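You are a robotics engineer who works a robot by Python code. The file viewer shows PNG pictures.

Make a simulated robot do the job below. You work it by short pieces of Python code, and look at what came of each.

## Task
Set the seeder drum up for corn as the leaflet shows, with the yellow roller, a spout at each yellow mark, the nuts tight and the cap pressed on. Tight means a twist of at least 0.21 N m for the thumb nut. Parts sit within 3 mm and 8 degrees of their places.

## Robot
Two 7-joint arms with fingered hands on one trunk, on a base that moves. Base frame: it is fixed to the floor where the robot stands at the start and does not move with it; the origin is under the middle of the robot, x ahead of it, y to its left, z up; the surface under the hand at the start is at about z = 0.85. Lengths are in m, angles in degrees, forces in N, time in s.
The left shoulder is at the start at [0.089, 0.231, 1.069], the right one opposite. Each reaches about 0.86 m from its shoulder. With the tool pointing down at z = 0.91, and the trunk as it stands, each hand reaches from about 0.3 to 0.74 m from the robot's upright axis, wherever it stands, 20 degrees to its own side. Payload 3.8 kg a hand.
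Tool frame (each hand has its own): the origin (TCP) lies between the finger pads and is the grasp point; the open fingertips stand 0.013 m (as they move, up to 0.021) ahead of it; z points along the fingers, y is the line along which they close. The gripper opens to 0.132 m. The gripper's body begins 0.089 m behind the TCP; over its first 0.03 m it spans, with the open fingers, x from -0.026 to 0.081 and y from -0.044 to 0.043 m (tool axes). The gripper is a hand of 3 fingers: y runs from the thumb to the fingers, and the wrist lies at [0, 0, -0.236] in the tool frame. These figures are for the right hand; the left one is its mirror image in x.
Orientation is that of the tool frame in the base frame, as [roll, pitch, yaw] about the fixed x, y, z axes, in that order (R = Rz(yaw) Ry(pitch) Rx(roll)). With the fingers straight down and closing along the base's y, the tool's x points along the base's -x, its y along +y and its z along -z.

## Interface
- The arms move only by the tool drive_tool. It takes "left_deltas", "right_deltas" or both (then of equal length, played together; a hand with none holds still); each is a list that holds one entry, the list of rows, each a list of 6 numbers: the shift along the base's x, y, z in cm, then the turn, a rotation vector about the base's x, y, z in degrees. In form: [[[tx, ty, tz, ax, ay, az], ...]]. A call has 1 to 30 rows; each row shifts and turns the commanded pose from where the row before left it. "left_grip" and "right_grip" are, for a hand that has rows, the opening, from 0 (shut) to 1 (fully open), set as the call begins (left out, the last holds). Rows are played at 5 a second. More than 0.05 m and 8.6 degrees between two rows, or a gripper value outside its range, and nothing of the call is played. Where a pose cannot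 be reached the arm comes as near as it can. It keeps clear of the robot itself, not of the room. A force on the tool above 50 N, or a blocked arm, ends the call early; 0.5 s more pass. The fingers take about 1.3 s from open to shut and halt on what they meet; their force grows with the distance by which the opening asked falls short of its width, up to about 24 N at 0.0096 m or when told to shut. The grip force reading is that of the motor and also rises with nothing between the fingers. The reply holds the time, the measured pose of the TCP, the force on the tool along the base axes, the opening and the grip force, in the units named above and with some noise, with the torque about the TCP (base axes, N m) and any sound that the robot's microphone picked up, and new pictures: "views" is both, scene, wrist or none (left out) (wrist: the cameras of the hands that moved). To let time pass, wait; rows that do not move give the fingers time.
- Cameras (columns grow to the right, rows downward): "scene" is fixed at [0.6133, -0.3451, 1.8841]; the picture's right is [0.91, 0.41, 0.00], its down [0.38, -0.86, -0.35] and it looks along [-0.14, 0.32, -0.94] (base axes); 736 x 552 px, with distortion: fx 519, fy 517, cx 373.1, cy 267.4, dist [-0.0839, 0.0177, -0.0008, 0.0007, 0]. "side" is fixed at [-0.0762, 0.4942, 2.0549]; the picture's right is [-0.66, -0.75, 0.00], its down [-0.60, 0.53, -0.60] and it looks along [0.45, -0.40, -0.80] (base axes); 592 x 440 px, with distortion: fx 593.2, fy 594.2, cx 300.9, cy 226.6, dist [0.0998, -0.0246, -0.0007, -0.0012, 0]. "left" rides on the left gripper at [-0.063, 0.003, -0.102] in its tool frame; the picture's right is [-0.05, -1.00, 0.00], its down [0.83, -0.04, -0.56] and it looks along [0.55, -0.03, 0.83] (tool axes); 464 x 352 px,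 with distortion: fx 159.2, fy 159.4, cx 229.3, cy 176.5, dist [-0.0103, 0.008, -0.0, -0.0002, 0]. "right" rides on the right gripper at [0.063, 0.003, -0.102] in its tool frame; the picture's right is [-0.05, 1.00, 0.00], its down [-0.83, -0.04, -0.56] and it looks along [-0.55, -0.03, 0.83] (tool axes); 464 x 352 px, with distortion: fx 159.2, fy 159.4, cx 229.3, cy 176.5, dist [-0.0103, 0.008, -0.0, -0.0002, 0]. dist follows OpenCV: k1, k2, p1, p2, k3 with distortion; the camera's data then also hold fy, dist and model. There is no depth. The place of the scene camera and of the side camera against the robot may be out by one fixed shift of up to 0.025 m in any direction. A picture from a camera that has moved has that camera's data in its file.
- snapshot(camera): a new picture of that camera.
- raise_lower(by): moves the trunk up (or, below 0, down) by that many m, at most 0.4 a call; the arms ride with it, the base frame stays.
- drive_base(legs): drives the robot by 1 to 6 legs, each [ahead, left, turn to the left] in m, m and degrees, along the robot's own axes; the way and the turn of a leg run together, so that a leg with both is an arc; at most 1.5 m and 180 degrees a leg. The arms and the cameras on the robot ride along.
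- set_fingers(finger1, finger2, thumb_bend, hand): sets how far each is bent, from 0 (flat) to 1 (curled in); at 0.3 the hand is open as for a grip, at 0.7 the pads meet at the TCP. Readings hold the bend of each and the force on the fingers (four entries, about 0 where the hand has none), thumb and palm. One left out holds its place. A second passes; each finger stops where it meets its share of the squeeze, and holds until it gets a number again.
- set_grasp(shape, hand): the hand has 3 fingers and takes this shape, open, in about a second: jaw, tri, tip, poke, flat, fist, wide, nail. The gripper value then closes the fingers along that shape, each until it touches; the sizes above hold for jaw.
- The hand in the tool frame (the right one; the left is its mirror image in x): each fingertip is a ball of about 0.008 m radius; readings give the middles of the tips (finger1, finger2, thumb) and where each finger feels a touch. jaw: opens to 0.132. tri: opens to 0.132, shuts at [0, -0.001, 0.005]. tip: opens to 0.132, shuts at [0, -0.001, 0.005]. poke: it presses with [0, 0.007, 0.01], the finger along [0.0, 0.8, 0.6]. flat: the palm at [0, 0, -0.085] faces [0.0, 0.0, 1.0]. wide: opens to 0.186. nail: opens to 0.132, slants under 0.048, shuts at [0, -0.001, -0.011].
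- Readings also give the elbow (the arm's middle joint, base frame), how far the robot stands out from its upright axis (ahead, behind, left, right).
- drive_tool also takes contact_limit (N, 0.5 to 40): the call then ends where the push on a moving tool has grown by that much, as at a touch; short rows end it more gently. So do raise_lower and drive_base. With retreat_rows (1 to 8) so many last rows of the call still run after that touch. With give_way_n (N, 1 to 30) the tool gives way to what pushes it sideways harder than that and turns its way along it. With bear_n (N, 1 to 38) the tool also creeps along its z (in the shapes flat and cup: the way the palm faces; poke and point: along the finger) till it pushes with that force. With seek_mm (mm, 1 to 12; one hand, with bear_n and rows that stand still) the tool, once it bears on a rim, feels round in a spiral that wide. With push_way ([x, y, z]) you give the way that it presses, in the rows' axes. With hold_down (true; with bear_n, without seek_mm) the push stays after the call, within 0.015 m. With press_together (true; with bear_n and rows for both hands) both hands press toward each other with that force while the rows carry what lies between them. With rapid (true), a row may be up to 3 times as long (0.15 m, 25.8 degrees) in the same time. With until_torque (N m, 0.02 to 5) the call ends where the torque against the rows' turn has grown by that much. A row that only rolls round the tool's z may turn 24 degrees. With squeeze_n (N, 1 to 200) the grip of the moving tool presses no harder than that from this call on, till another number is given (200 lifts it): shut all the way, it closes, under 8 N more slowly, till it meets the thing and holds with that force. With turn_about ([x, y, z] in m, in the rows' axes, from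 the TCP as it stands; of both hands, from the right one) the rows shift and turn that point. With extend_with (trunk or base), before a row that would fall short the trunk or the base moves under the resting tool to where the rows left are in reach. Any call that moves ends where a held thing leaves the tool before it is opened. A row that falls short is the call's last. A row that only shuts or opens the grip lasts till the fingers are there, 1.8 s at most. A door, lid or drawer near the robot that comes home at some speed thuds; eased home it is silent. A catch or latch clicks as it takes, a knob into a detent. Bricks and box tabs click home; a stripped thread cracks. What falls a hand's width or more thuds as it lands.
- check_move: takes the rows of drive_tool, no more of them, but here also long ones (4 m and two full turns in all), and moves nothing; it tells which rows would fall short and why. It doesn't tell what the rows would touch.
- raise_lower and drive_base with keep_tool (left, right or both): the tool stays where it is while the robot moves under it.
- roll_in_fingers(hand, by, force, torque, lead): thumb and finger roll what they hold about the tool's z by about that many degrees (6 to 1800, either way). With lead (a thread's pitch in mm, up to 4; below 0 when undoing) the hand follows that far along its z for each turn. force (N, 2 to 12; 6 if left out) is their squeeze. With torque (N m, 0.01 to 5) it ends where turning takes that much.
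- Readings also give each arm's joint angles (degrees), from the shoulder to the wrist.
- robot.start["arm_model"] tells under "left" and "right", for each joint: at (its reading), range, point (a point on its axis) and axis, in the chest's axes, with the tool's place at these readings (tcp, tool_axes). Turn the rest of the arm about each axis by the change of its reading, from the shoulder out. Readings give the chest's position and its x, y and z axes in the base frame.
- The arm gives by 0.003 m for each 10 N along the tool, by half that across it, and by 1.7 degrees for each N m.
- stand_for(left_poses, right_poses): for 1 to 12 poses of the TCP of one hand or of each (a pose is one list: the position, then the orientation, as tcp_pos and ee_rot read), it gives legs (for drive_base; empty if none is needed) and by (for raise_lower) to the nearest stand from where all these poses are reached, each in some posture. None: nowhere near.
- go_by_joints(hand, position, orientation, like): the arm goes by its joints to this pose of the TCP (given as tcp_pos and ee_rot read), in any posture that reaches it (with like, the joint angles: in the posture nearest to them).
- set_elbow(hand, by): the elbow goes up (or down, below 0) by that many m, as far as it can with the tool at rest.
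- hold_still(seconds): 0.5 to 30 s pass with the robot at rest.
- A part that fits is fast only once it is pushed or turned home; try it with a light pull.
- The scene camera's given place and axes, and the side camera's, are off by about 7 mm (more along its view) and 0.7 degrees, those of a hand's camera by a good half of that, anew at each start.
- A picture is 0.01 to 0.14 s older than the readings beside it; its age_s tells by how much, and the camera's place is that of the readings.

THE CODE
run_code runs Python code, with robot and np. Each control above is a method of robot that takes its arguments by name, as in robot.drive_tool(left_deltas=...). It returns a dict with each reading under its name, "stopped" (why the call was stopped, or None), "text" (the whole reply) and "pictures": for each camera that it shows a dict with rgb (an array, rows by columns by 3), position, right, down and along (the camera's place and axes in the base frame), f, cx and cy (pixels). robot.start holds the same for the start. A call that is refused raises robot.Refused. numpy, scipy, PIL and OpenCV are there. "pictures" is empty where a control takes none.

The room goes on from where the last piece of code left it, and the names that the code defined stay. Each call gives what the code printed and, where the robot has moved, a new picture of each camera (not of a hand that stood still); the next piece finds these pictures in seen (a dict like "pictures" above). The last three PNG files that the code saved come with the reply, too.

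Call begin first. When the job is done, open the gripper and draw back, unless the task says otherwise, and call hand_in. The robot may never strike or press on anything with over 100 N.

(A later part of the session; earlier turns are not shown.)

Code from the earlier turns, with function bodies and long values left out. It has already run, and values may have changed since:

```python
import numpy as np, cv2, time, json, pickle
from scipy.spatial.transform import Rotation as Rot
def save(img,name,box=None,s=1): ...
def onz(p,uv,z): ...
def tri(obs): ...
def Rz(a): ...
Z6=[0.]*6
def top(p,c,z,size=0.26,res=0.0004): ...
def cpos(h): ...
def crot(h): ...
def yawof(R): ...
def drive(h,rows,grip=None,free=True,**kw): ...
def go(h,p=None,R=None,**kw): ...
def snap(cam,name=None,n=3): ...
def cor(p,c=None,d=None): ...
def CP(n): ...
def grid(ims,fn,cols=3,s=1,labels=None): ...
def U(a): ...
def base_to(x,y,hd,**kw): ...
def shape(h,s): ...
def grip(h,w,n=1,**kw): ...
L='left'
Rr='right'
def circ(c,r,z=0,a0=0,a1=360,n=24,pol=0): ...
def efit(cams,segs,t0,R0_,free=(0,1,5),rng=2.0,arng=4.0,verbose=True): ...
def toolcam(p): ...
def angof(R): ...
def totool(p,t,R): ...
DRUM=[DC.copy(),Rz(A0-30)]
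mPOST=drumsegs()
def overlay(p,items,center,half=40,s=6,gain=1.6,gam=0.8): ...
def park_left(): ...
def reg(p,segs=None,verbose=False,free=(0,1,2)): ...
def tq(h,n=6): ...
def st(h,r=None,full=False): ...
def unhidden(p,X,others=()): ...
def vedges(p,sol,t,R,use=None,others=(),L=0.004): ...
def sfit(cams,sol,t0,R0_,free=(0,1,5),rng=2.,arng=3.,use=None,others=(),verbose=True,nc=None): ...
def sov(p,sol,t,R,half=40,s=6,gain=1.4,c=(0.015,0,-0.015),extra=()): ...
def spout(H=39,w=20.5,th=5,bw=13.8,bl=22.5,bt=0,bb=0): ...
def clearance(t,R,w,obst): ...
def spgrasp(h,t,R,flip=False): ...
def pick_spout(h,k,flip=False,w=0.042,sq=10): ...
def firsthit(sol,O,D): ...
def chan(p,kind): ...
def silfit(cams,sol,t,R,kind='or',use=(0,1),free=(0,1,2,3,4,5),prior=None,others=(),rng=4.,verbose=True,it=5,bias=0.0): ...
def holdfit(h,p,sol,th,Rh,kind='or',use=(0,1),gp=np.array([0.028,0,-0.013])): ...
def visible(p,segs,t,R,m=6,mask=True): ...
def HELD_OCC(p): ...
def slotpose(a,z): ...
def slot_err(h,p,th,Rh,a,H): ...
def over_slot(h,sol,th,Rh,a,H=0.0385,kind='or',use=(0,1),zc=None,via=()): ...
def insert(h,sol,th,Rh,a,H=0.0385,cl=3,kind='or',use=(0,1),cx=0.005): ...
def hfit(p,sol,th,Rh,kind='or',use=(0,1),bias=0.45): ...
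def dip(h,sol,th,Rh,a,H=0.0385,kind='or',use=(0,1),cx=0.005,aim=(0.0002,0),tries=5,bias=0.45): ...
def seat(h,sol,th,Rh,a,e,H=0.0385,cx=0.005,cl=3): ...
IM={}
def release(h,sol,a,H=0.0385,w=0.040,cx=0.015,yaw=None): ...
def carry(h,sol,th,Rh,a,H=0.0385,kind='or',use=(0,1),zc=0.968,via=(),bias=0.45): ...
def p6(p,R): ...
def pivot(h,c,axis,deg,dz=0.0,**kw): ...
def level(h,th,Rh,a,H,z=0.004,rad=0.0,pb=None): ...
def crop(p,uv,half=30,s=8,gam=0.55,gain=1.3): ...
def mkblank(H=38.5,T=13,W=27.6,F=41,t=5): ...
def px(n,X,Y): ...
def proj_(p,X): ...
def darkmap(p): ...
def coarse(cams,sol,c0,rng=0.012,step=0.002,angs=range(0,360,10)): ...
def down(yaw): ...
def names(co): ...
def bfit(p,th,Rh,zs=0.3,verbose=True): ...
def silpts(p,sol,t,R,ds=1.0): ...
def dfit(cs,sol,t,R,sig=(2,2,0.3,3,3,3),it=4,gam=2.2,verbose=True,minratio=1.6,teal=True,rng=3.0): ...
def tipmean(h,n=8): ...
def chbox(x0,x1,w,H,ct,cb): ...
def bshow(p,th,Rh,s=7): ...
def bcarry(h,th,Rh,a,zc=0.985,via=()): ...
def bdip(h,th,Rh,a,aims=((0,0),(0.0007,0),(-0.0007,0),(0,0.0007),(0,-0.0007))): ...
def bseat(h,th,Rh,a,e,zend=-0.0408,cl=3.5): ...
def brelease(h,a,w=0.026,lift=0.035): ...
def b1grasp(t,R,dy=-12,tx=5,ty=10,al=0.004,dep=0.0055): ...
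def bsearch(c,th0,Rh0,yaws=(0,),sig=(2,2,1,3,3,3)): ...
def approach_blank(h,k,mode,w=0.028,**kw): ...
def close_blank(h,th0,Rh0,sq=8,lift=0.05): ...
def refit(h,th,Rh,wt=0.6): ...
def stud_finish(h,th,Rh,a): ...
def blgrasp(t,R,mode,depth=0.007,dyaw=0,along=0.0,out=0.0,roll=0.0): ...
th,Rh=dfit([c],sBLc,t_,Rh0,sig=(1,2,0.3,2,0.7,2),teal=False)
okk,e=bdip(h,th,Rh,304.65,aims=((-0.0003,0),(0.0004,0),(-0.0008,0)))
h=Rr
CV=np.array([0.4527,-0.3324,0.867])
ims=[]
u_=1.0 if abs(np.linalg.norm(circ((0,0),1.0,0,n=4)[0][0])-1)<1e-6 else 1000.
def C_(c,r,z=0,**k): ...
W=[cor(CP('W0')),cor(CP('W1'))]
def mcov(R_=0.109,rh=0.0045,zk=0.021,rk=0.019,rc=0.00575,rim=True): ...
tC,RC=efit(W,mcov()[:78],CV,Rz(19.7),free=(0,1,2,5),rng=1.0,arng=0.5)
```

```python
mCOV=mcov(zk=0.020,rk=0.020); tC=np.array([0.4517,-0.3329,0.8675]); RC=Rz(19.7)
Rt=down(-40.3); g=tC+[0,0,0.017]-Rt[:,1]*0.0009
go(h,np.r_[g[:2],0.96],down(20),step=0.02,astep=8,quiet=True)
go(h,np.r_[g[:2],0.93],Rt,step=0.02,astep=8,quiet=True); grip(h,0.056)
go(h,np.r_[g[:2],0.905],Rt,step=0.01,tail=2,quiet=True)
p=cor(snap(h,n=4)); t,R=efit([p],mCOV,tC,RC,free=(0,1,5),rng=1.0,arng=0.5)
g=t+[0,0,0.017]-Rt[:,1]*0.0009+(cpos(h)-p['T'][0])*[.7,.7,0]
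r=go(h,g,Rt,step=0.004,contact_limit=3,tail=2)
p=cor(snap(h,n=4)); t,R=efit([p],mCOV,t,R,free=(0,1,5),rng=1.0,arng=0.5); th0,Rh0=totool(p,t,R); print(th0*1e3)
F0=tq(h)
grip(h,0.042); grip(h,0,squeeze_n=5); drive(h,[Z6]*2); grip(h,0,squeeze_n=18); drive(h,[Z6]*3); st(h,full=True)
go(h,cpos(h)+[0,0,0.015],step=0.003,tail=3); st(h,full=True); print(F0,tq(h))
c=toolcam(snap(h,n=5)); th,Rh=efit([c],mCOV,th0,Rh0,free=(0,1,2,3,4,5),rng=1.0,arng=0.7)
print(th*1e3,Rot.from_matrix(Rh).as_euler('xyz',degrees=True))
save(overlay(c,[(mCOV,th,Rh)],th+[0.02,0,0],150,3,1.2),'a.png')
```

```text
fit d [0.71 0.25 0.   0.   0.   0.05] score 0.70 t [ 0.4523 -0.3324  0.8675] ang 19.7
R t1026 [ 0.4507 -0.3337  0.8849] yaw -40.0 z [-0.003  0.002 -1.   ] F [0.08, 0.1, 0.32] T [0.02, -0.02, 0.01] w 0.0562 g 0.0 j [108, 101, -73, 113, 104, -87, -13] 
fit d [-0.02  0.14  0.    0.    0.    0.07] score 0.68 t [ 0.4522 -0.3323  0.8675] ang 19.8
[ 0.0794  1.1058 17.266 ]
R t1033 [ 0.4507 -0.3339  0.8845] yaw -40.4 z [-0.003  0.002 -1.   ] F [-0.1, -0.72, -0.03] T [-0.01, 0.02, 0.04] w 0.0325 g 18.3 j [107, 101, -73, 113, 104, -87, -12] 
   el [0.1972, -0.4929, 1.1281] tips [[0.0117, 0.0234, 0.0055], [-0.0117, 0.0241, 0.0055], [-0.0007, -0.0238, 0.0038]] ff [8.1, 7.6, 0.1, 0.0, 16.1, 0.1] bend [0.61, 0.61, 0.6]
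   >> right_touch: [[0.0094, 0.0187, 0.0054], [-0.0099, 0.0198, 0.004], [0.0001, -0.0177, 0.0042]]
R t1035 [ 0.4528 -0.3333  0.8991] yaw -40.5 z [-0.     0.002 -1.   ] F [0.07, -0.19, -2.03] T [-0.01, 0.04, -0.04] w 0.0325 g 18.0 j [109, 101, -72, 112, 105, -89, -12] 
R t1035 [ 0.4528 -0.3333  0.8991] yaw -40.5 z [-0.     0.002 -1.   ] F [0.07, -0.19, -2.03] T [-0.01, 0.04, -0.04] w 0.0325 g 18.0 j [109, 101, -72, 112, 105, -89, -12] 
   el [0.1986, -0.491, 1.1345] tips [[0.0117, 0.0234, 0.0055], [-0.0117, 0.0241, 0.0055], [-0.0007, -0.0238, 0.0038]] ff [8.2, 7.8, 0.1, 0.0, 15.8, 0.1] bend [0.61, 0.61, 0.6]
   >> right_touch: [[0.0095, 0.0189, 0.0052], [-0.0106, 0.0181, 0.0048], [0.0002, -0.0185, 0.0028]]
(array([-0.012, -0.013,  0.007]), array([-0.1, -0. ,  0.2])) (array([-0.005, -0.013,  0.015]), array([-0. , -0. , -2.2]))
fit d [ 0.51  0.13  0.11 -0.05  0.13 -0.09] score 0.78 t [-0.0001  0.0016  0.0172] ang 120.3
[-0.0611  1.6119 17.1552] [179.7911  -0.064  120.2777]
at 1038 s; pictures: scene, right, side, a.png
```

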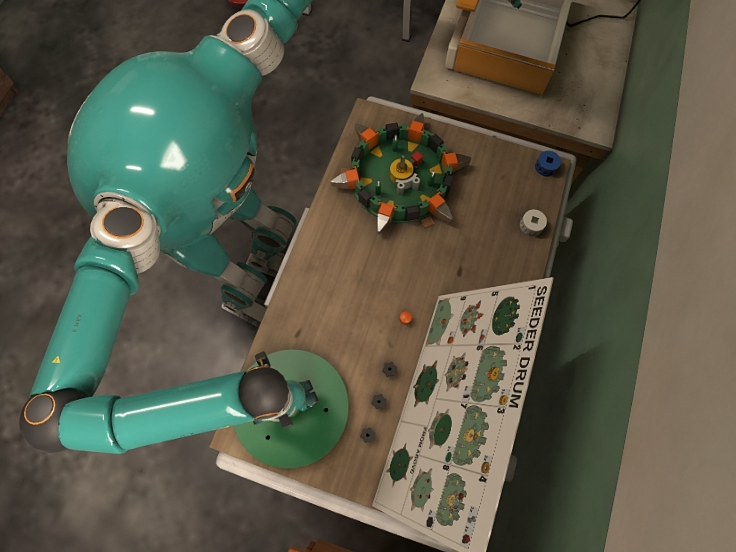

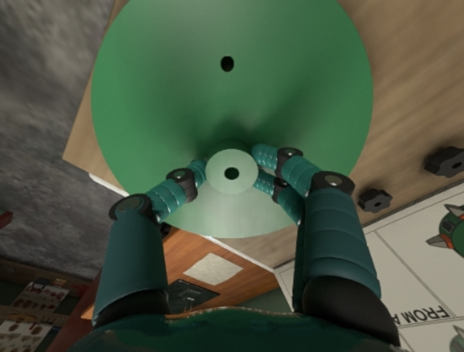

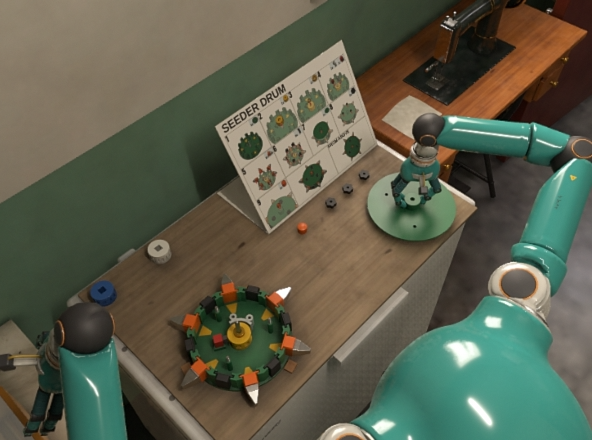

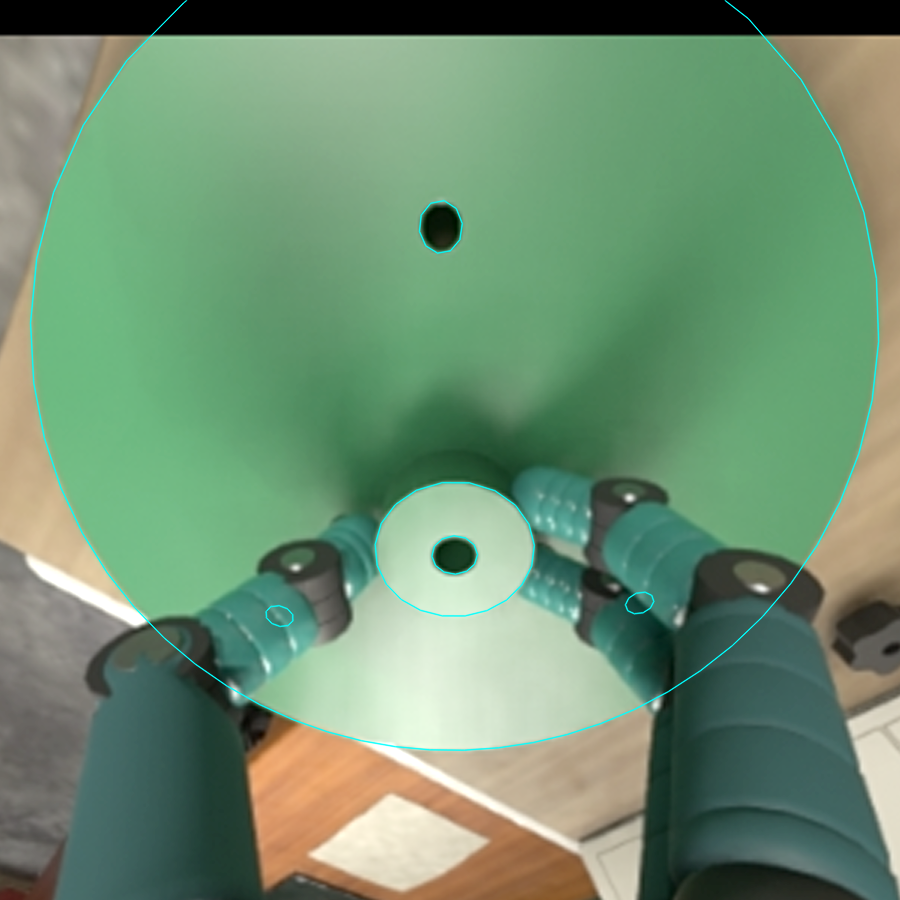

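```python
def cover_tool(z,d=(0,0)):
    Rt=Rz(4.65)@Rh.T; tw=np.r_[DRUM[0][:2]+d,z]; return tw-Rt@th,Rt
pt,Rt=cover_tool(0.975); print(pt,yawof(Rt))
go(h,np.r_[cpos(h)[:2],0.992],step=0.012,quiet=True)
go(h,(0.455,-0.05,0.992),down(-48),step=0.02,quiet=True)
go(h,pt,Rt,step=0.02,tail=2)
pt,Rt=cover_tool(0.9615,(-0.0004,0.0002)); go(h,pt,Rt,step=0.004,tail=3,contact_limit=3)
def cover_look(h):
    global th,Rh
    p=snap(h,n=8); c=toolcam(p); th,Rh=efit([c],mCOV,th,Rh,free=(0,1,2,3,4,5),rng=0.5,arng=0.3,verbose=False)
    q=cor(p); T=q['T']; tw=T[0]+T[1]@th; Rw=T[1]@Rh
    print('cover',((tw-np.r_[DRUM[0][:2],0.9155])*1e3).round(2),Rot.from_matrix(Rz(-4.65)@Rw).as_rotvec(degrees=True).round(2),'inhand',(th*1e3).round(1))
    S_=DRUM[0]+U(124.65)*0.068; stud=C_((0,0),0.003,0,n=12)
    a=overlay(q,[(mCOV,tw,Rw),(stud,np.r_[S_[:2],0.9285],np.eye(3))],np.r_[S_[:2],0.9285],14,22,4.0,0.55)
    b=overlay(q,[(mCOV,tw,Rw),(stud,np.r_[S_[:2],0.9285],np.eye(3))],tw+Rw@[-0.01,0.02,0],154,2,1.3)
    grid([a,b],'a.png',2); return q,tw,Rw
q,tw,Rw=cover_look(h)
```

```text
[0.4518 0.2128 0.9922] -55.07257910274511
R t1047 [0.4512 0.2121 0.9923] yaw -55.2 z [-0.     0.006 -1.   ] F [0.13, 0.16, -2.44] T [-0.01, -0.02, 0.02] w 0.0322 g 18.4 j [141, 14, -74, 60, 107, -98, 44] 
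R t1049 [0.4509 0.2138 0.9791] yaw -55.2 z [-0.     0.006 -1.   ] F [-0.09, -0.1, -2.44] T [-0.02, 0.02, -0.01] w 0.0322 g 17.9 j [141, 14, -75, 61, 108, -97, 45] 
cover [-0.6   0.59 46.04] [ 0.03 -0.31 -0.63] inhand [-0.2  1.4 17.4]
at 1049 s; pictures: scene, right, side, a.png
```

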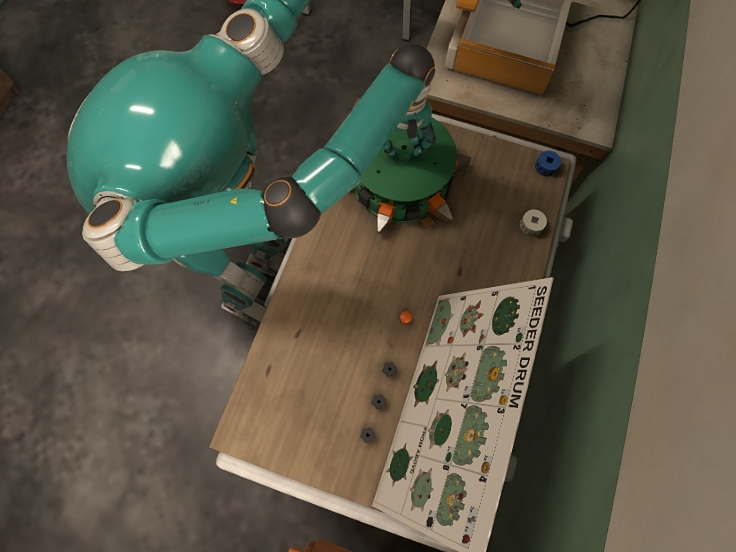

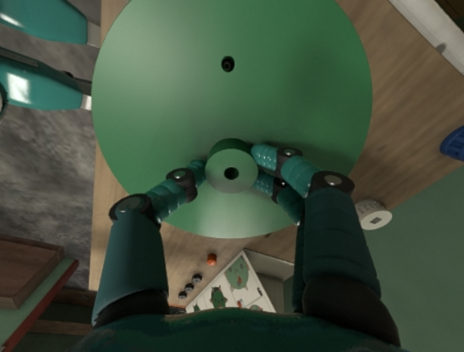

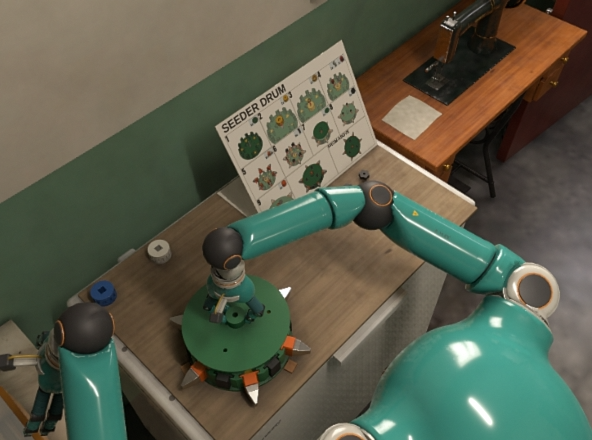

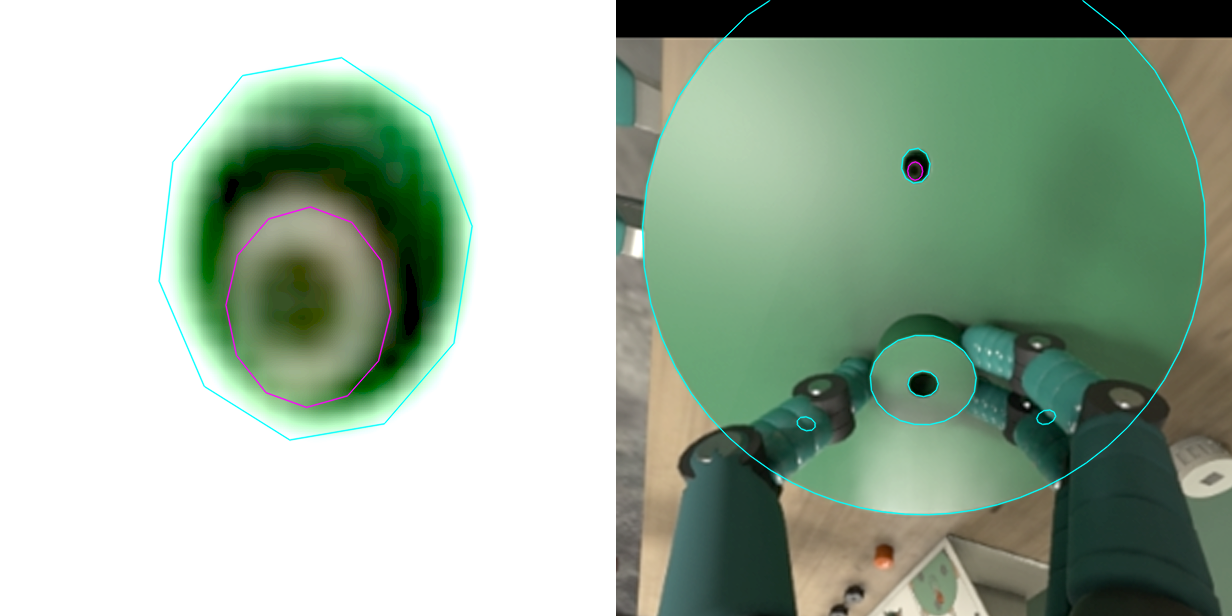

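```python
r=go(h,cpos(h)+[0.0001,-0.0003,-0.003],Rz(0.6)@crot(h),step=0.0015,contact_limit=3,tail=2)
q,tw,Rw=cover_look(h)
r=go(h,cpos(h)+[0,0,-0.014],step=0.0015,contact_limit=3,tail=2); print(r['stopped'])
q,tw,Rw=cover_look(h)
```

```text
R t1050 [0.4519 0.2147 0.9767] yaw -54.7 z [ 0.001  0.005 -1.   ] F [0.07, -0.21, -2.25] T [0.01, -0.01, 0.03] w 0.0322 g 18.0 j [140, 14, -75, 62, 108, -96, 44] 
cover [ 0.53  0.82 43.69] [-0.1  -0.36 -0.08] inhand [-0.2  1.4 17.4]
R t1052 [0.4515 0.2143 0.962 ] yaw -54.7 z [ 0.001  0.005 -1.   ] F [0.15, -0.24, -2.06] T [0.0, 0.01, 0.0] w 0.0323 g 17.7 j [139, 14, -76, 63, 107, -95, 45] 
None
cover [-0.1   0.57 29.17] [-0.24 -0.5  -0.3 ] inhand [-0.2  1.3 17.4]
at 1053 s; pictures: scene, right, side, a.png
```

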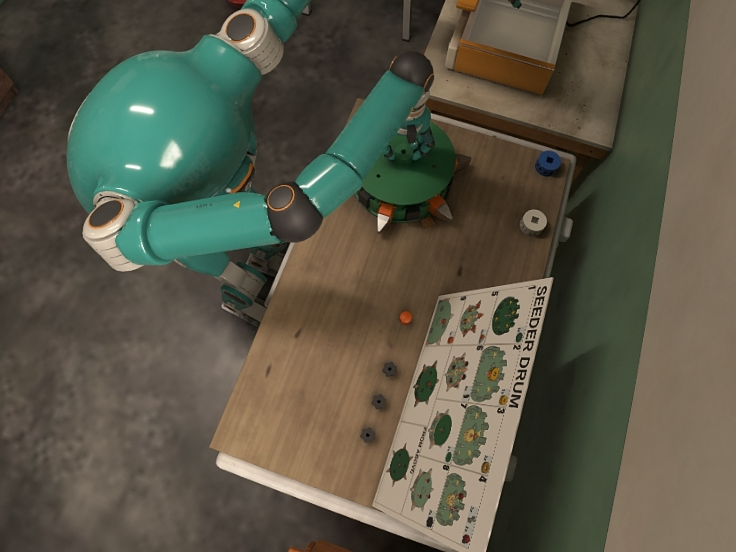

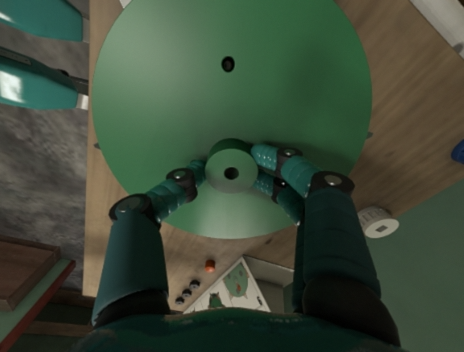

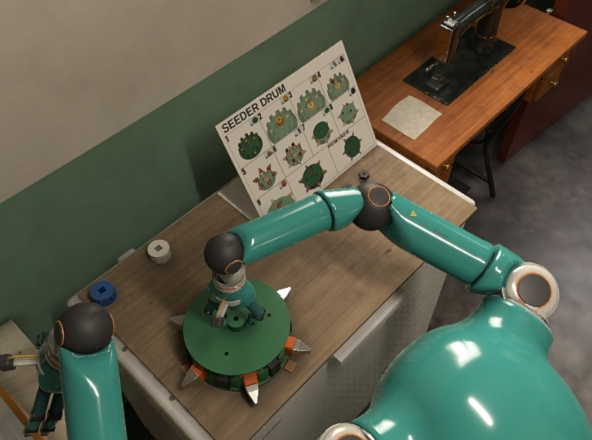

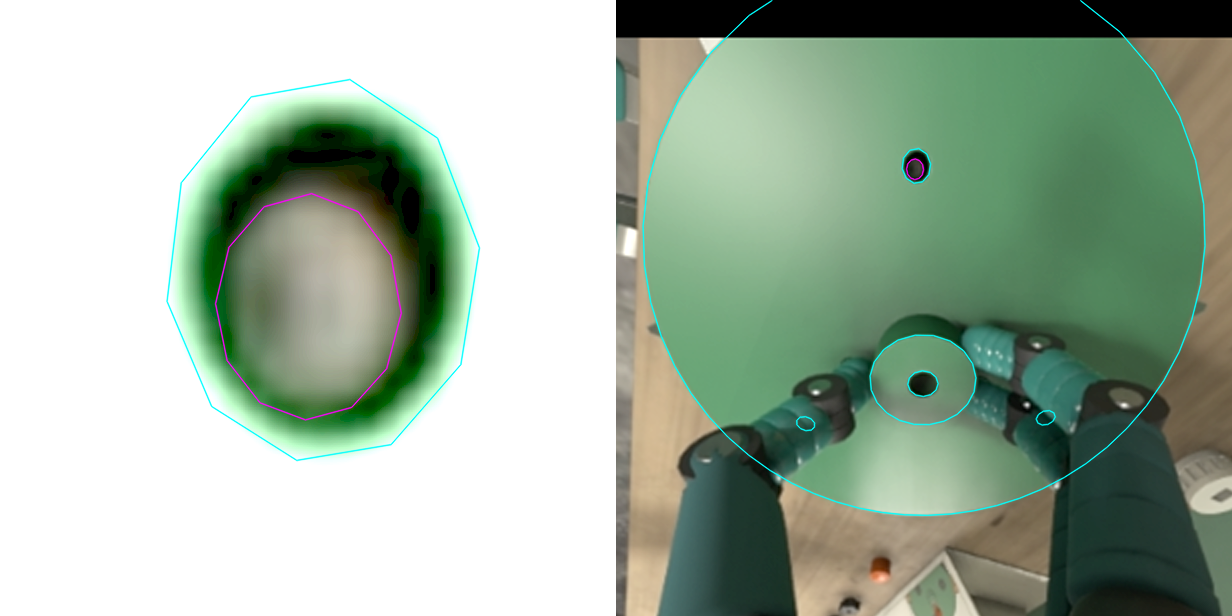

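```python
r=go(h,cpos(h)+[0,0,-0.020],step=0.002,contact_limit=3.5,tail=2); print(r['stopped'])
q,tw,Rw=cover_look(h)
if not r['stopped']:
    r=go(h,cpos(h)+[0,0,0.9155-tw[2]-0.002],step=0.0015,contact_limit=4,tail=2); print(r['stopped'])
    q,tw,Rw=cover_look(h); print(tq(h))
```

```text
R t1055 [0.4517 0.2131 0.9421] yaw -54.7 z [ 0.001  0.005 -1.   ] F [0.25, 0.24, -2.39] T [0.02, -0.02, -0.02] w 0.0323 g 17.8 j [137, 14, -76, 65, 105, -94, 46] 
None
cover [-0.1   0.3   8.65] [-0.28 -0.44 -0.34] inhand [-0.3  1.4 17.5]
R t1058 [0.4509 0.2133 0.9328] yaw -54.7 z [ 0.001  0.005 -1.   ] F [-0.1, -0.13, 0.85] T [-0.05, 0.02, -0.03] w 0.0302 g 17.9 j [136, 14, -77, 66, 105, -93, 46] 
None
cover [-0.3   0.26 -0.8 ] [ 0.27  0.08 -0.65] inhand [-0.1  1.4 17.4]
(array([ 0.005, -0.017,  0.01 ]), array([-0.2, -0.2,  0.6]))
at 1061 s; pictures: scene, right, side, a.png
```

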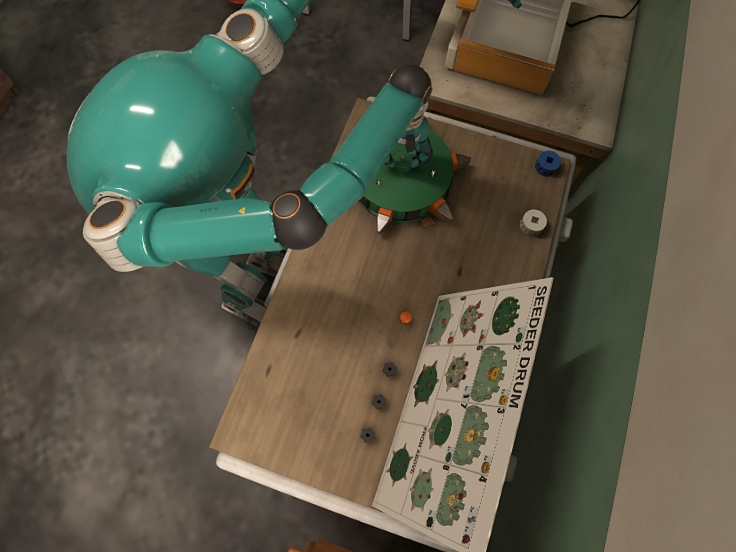

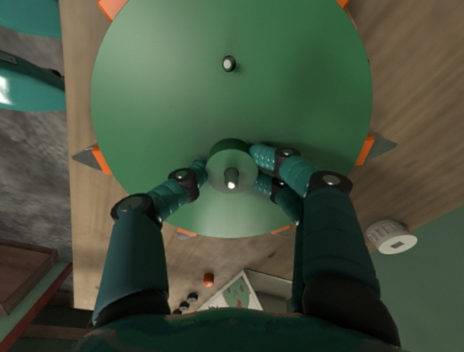

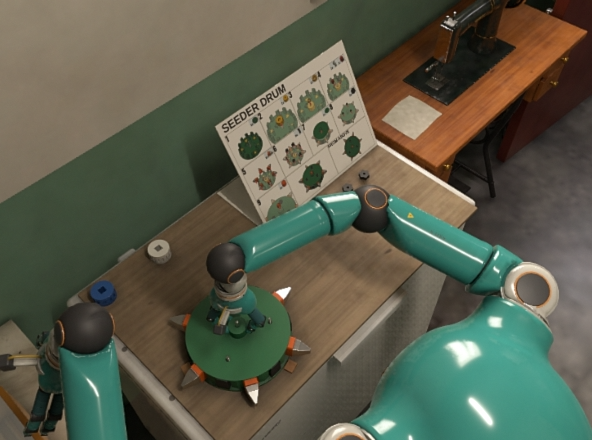

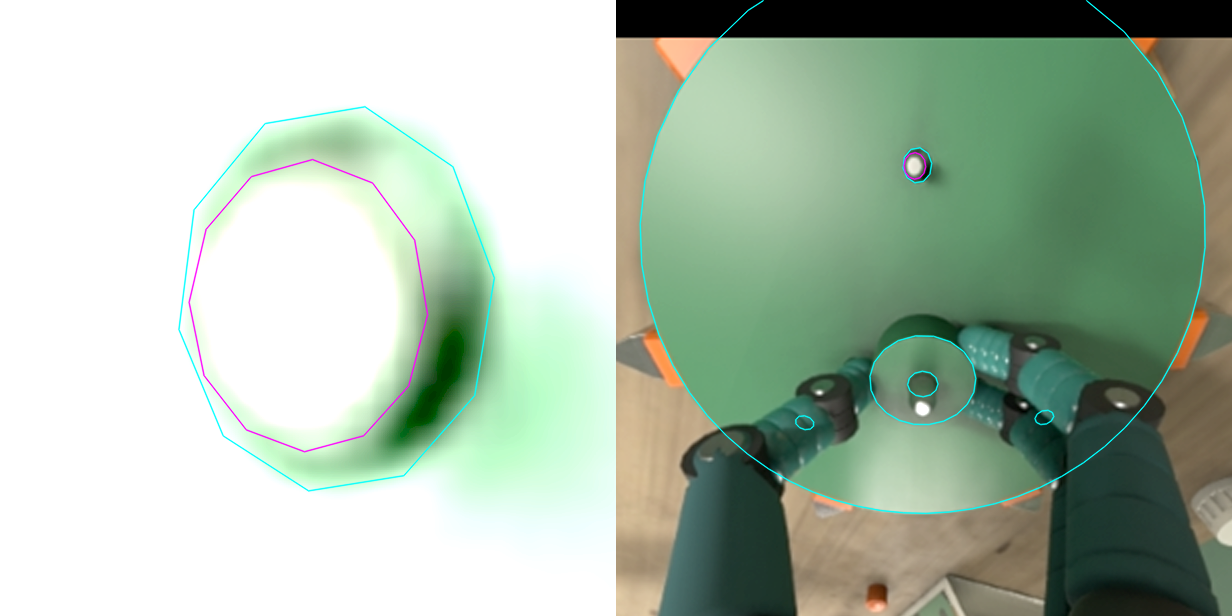

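```python
go(h,cpos(h)+[0,0,0.0006],Rz(0.7)@crot(h),step=0.002,tail=1,contact_limit=4,quiet=True)
grip(h,0.056,2); go(h,cpos(h)+[0,0,0.04],step=0.008,tail=2,contact_limit=3)
snap(h,'X0',n=6); grip(h,0.09)
go(h,(0.47,0.12,0.975),down(-90),step=0.02,tail=2); snap(h,'X1',n=6)
go(h,(0.40,0.14,0.975),down(-140),step=0.02,tail=2); snap(h,'X2',n=6)
go(h,(0.50,-0.06,0.96),down(-100),step=0.025,quiet=True); grip(h,0.07)
go(h,(0.575,-0.11,0.92),down(-90),step=0.02,tail=2); snap(h,'X3',n=6)
go(h,(0.58,-0.225,0.915),down(-90),step=0.02,tail=2); snap(h,'X4',n=6)
go(h,(0.585,-0.225,0.915),down(-5),step=0.02,tail=2); snap(h,'X5',n=6)
grid([np.uint8(np.clip(255*(CP(n)['rgb']/255.)**0.65,0,255)) for n in ['X1','X2','X3','X4','X5','X0']],'a.png',2,s=2)
```

```text
R t1065 [0.4502 0.2139 0.9718] yaw -53.9 z [-0.001  0.004 -1.   ] F [-0.05, 0.43, 0.37] T [0.02, -0.03, -0.03] w 0.0558 g 0.0 j [140, 14, -75, 62, 107, -96, 44] 
R t1068 [0.4689 0.1197 0.975 ] yaw -90.3 z [ 0.002  0.005 -1.   ] F [-0.4, -0.12, -0.04] T [-0.01, 0.05, 0.01] w 0.0872 g 0.1 j [138, 31, -78, 80, 110, -94, 80] 
R t1070 [0.3985 0.1389 0.9744] yaw -140.1 z [ 0.003 -0.004 -1.   ] F [-0.05, -0.12, -0.1] T [0.02, 0.01, 0.0] w 0.0872 g 0.0 j [145, 30, -83, 91, 117, -87, 141] 
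R t1075 [ 0.5744 -0.1101  0.9199] yaw -89.9 z [ 0.002  0.005 -1.   ] F [0.59, 0.08, -0.57] T [0.02, -0.02, 0.03] w 0.0697 g 0.1 j [126, 59, -82, 84, 104, -92, 53] 
R t1077 [ 0.5805 -0.226   0.9173] yaw -90.0 z [ 0.003  0.005 -1.   ] F [-0.04, -0.68, -0.19] T [0.0, -0.01, 0.02] w 0.0697 g 0.0 j [121, 71, -81, 84, 103, -92, 40] 
R t1079 [ 0.5855 -0.2243  0.9142] yaw -5.2 z [ 0.  0. -1.] F [-0.19, -0.27, -0.01] T [0.02, -0.01, 0.0] w 0.0697 g 0.1 j [120, 70, -77, 83, 101, -95, -45]
at 1079 s; pictures: scene, right, side
```

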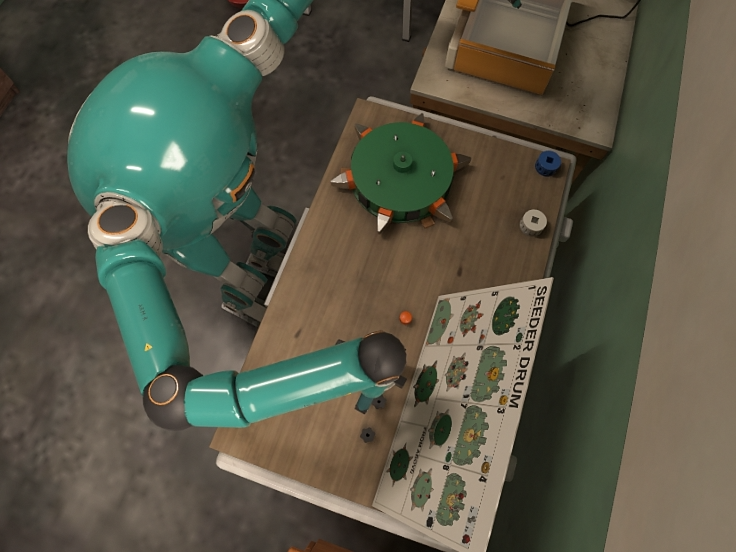

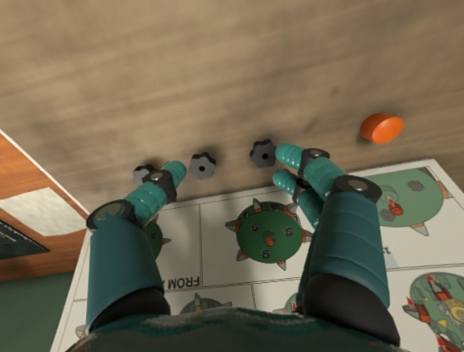

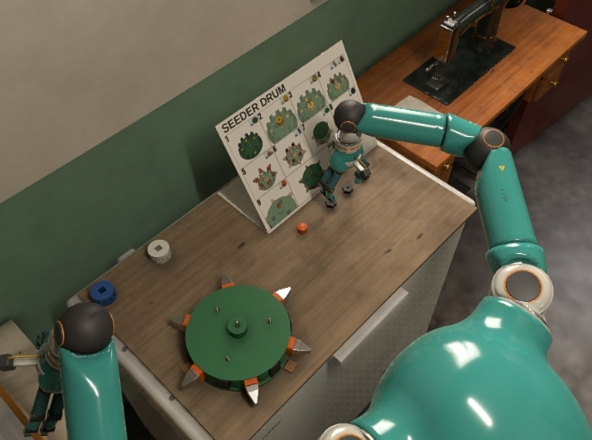

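```python
X={n:cor(CP(n)) for n in ['X0','X1','X2','X3','X4','X5']}
def at(p,P_,half=25,s=10,gam=0.55,gain=1.3): return crop(p,proj_(p,np.array([P_],float))[0][0],half,s,gam,gain)
n1,n2,n3=(0.5964,-0.1905,0.872),(0.6016,-0.2553,0.872),(0.6069,-0.3198,0.872)
grid([at(X['X4'],n1),at(X['X4'],n2),at(X['X5'],n1),at(X['X5'],n2),at(X['X3'],(0.585,-0.08,0.872),gam=0.8),at(X['X5'],(0.585,-0.08,0.872),gam=0.8)],'a.png',3)
S=[DRUM[0]+U(a)*0.068 for a in (4.65,124.65,244.65)]
grid([at(X['X1'],np.r_[S[0][:2],0.92],gam=0.8),at(X['X1'],np.r_[S[2][:2],0.92],gam=0.8),at(X['X1'],np.r_[DRUM[0][:2],0.94],gam=0.8),at(X['X2'],np.r_[S[0][:2],0.92],gam=0.8),at(X['X2'],np.r_[S[2][:2],0.92],gam=0.8),at(X['X0'],np.r_[DRUM[0][:2],0.94],gam=0.8)],'b.png',3)
```

```text
at 1079 s; pictures: a.png, b.png
```

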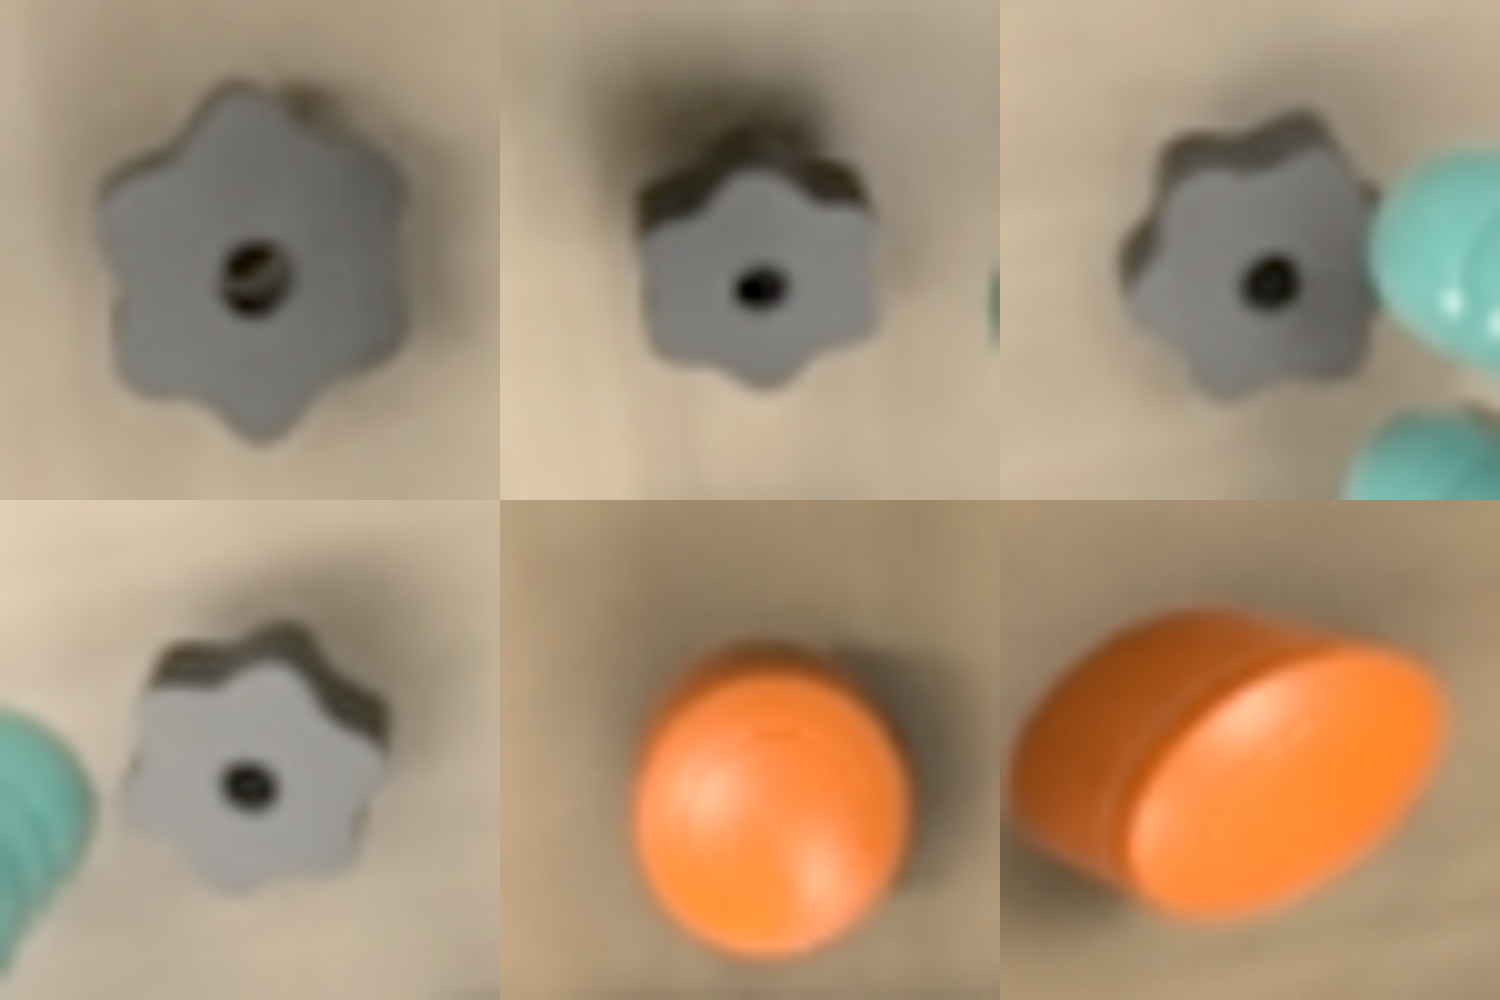

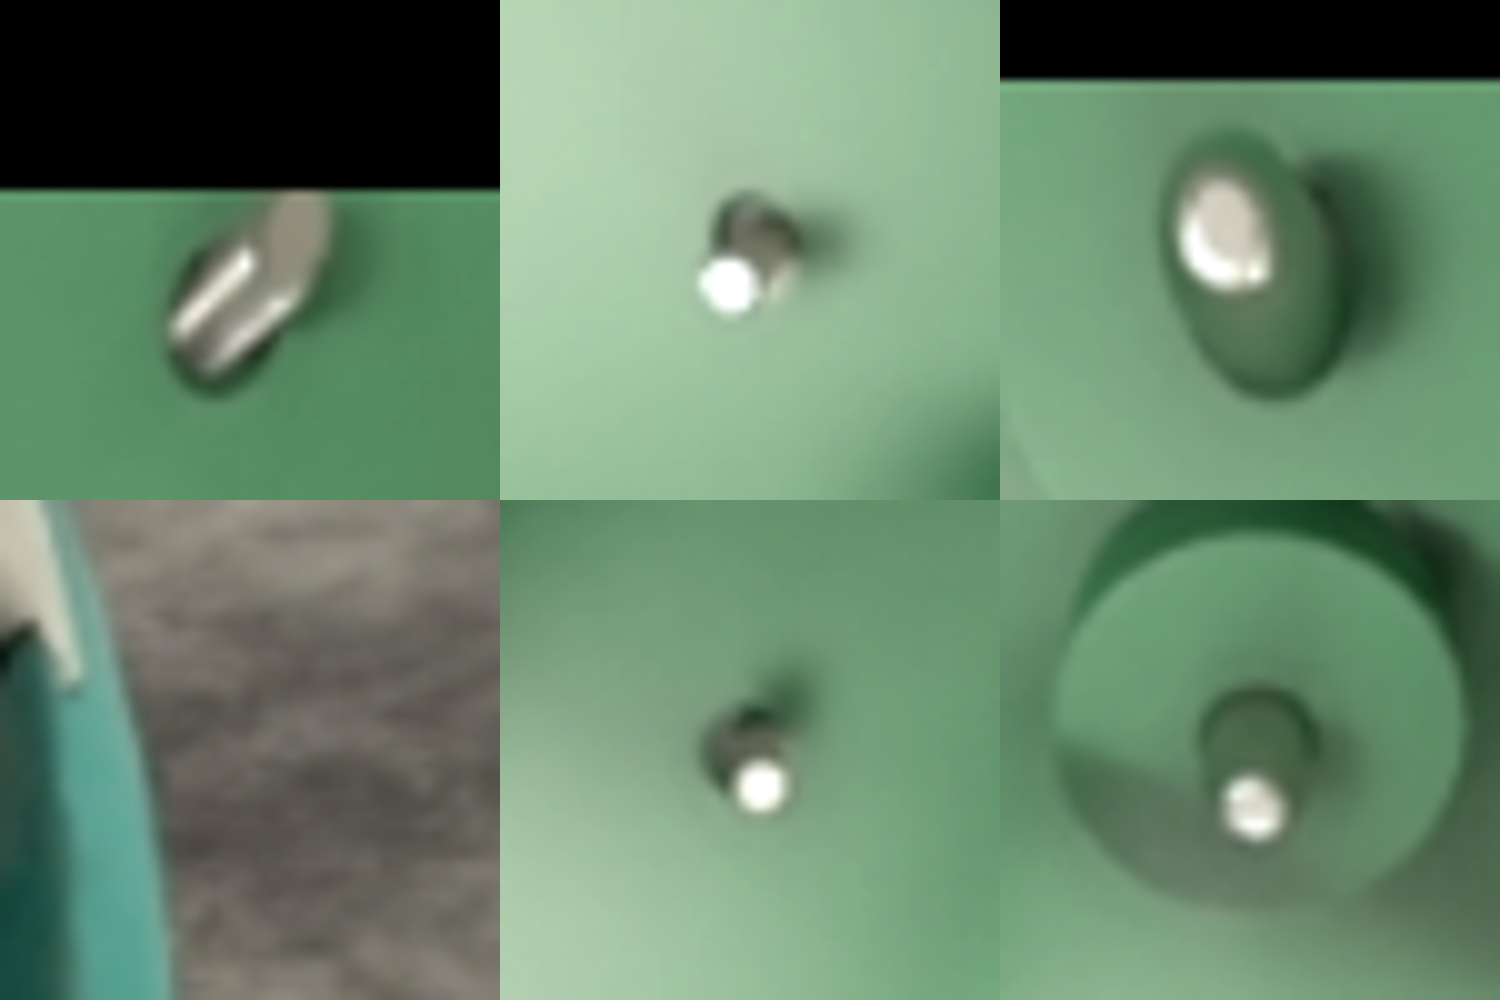

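```python
def cpx(p,P_,X_,Y_,half=25,s=10):
    u,v=map(int,proj_(p,np.array([P_],float))[0][0]); return (u-half+(X_+.5)/s-.5,v-half+(Y_+.5)/s-.5)
print('n1',tri([(X['X4'],cpx(X['X4'],n1,256,279)),(X['X5'],cpx(X['X5'],n1,271,284))]))
print('n2',tri([(X['X4'],cpx(X['X4'],n2,260,287)),(X['X5'],cpx(X['X5'],n2,248,287))]))
s2_=np.r_[S[2][:2],0.92]
print('stud3',tri([(X['X1'],cpx(X['X1'],s2_,229,286)),(X['X2'],cpx(X['X2'],s2_,261,286))]),S[2])
print('shaft',tri([(X['X1'],cpx(X['X1'],np.r_[DRUM[0][:2],0.94],222,222)),(X['X0'],cpx(X['X0'],np.r_[DRUM[0][:2],0.94],254,308))]))
ims=[top(X[n],np.array(c_[:2]),0.8785,size=0.05,res=0.0001) for n,c_ in [('X4',n1),('X5',n2),('X3',n1)]]
grid([np.uint8(np.clip(255*(i/255.*1.3)**0.55,0,255)) for i in ims],'a.png',3)
```

```text
n1 (array([ 0.5957, -0.1909,  0.879 ]), [0.10193492924523094, 0.08802727814439994])
n2 (array([ 0.601 , -0.2554,  0.8782]), [0.19577767676537966, 0.20316258498406523])
stud3 (array([0.4241, 0.152 , 0.9295]), [0.0901337022125243, 0.08209608150305575]) [0.4241 0.1522 0.87  ]
shaft (array([0.4527, 0.2133, 0.9491]), [0.049120642162556745, 0.028538655868900933])
at 1079 s; pictures: a.png
```

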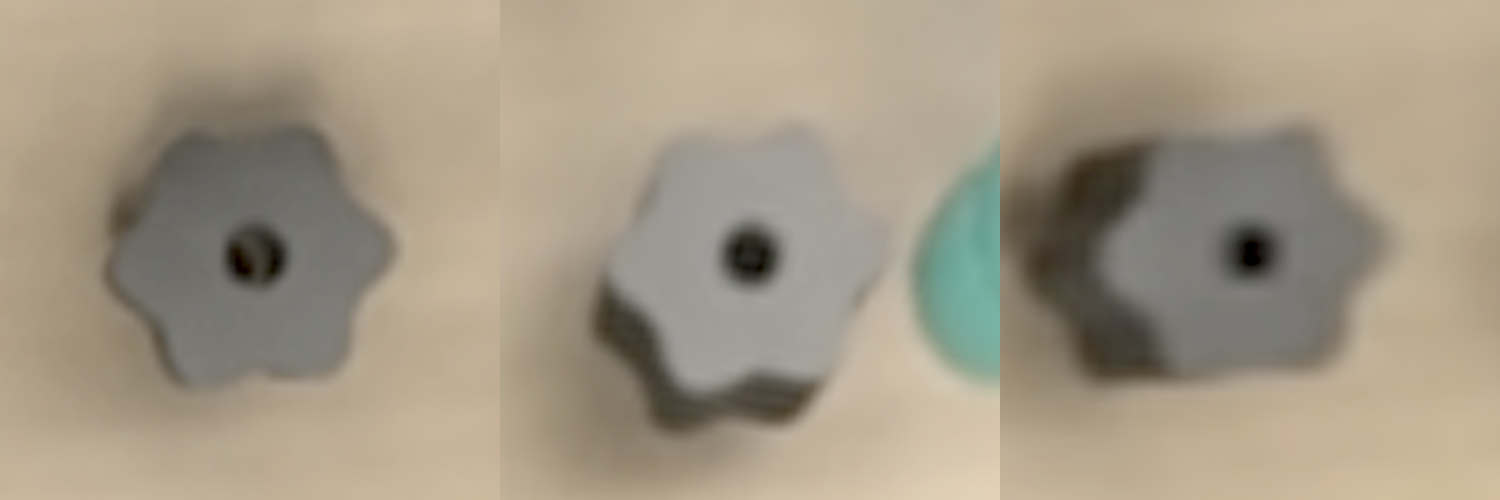

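```python
def rstar(a): 
    f=(1+np.cos(6*np.radians(a)))/2
    return 0.0116+0.0028*f**1.25
ang=np.arange(0,361,7.5); Pn=[np.r_[U(a)[:2]*rstar(a),0] for a in ang]
mSTAR=[(Pn[i],Pn[i+1],0) for i in range(len(Pn)-1)]; mHOLE=C_((0,0),0.0031,0,n=10); mNUT=mSTAR+mHOLE*3
NUT={}
NUT['n1']=efit([X['X4'],X['X5']],mNUT,np.array([0.5957,-0.1909,0.8785]),Rz(34),free=(0,1,2,5),rng=0.7,arng=4)
NUT['n2']=efit([X['X4'],X['X5']],mNUT,np.array([0.601,-0.2554,0.8785]),Rz(34),free=(0,1,2,5),rng=0.7,arng=4)
NUT['n3']=efit([X['X4']],mNUT,np.array([0.6063,-0.3199,0.8785]),Rz(34),free=(0,1,5),rng=1.5,arng=6)
go(h,(0.55,-0.25,0.96),down(-26),step=0.02,quiet=True)
base_to(0.01,0.12,0)
shape(h,'tip'); grip(h,0.040)
def approach_nut(h,k,yawhint=-26):
    t,R=NUT[k]; t=np.r_[t[:2],0.8785]
    def gp(t,R):
        yw=angof(R)+30+90; yw+=60*np.round((yawhint-yw)/60); return t+[0,0,0.0007],down(yw)
    g,Rt=gp(t,R)
    go(h,np.r_[g[:2],0.94],Rt,step=0.02,quiet=True); go(h,np.r_[g[:2],0.898],Rt,step=0.01,tail=2,quiet=True)
    p=cor(snap(h,n=4)); t,R=efit([p],mNUT,t,R,free=(0,1,5),rng=1.2,arng=4); im0=overlay(p,[(mNUT,t,R)],t,30,8,2.0)
    g,Rt=gp(t,R); off=cpos(h)-p['T'][0]
    r=go(h,g+off*[.7,.7,.5],Rt,step=0.003,contact_limit=2.5,tail=2)
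    p=cor(snap(h,n=4)); t,R=efit([p],mNUT,t,R,free=(0,1,5),rng=1.0,arng=3); th0,Rh0=totool(p,t,R); print('before',(th0*1e3).round(1),angof(Rh0)%60)
    grid([im0,overlay(p,[(mNUT,t,R)],t,30,8,2.0)],'a.png',2); NUT[k]=(t,R); return th0,Rh0,r
th0,Rh0,r=approach_nut(h,'n1')
```

```text
fit d [-0.04 -0.07  0.2   0.    0.    0.11] score 1.16 t [ 0.5957 -0.191   0.8787] ang 34.1
fit d [ 0.    0.21 -0.08  0.    0.    0.15] score 1.37 t [ 0.6009 -0.2552  0.8784] ang 34.2
fit d [0.03 0.72 0.   0.   0.   1.48] score 1.37 t [ 0.6059 -0.3193  0.8785] ang 35.5
[0.0089, 0.117, -0.2] [0.0577, 0.1174, 1.0532] None
L t1083 [0.5098 0.6355 1.1183] yaw 58.6 z [ 0.372  0.394 -0.84 ] F [0.11, -0.09, 0.17] T [0.02, 0.0, -0.02] w 0.1192 g 0.0 j [126, 105, -62, 99, -101, 108, -12] 
R t1083 [ 0.5621 -0.173   0.9603] yaw -26.0 z [ 0.002  0.001 -1.   ] F [0.09, 0.1, 0.45] T [-0.01, 0.0, 0.02] w 0.0697 g 0.1 j [122, 78, -76, 90, 104, -98, -24] 
fit d [1.17 0.49 0.   0.   0.   0.28] score 1.31 t [ 0.5964 -0.1899  0.8785] ang 34.4
R t1090 [ 0.5961 -0.1902  0.8806] yaw -25.5 z [-0. -0. -1.] F [-0.15, -0.05, 0.09] T [0.01, 0.02, 0.02] w 0.0393 g 0.2 j [113, 74, -77, 84, 99, -90, -29] 
fit d [-0.59 -1.05  0.    0.    0.   -0.08] score 1.31 t [ 0.5965 -0.1911  0.8785] ang 34.3
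before [-0.3 -0.9  1.8] 0.1895898910163396
at 1091 s; pictures: scene, right, left, side, a.png
```

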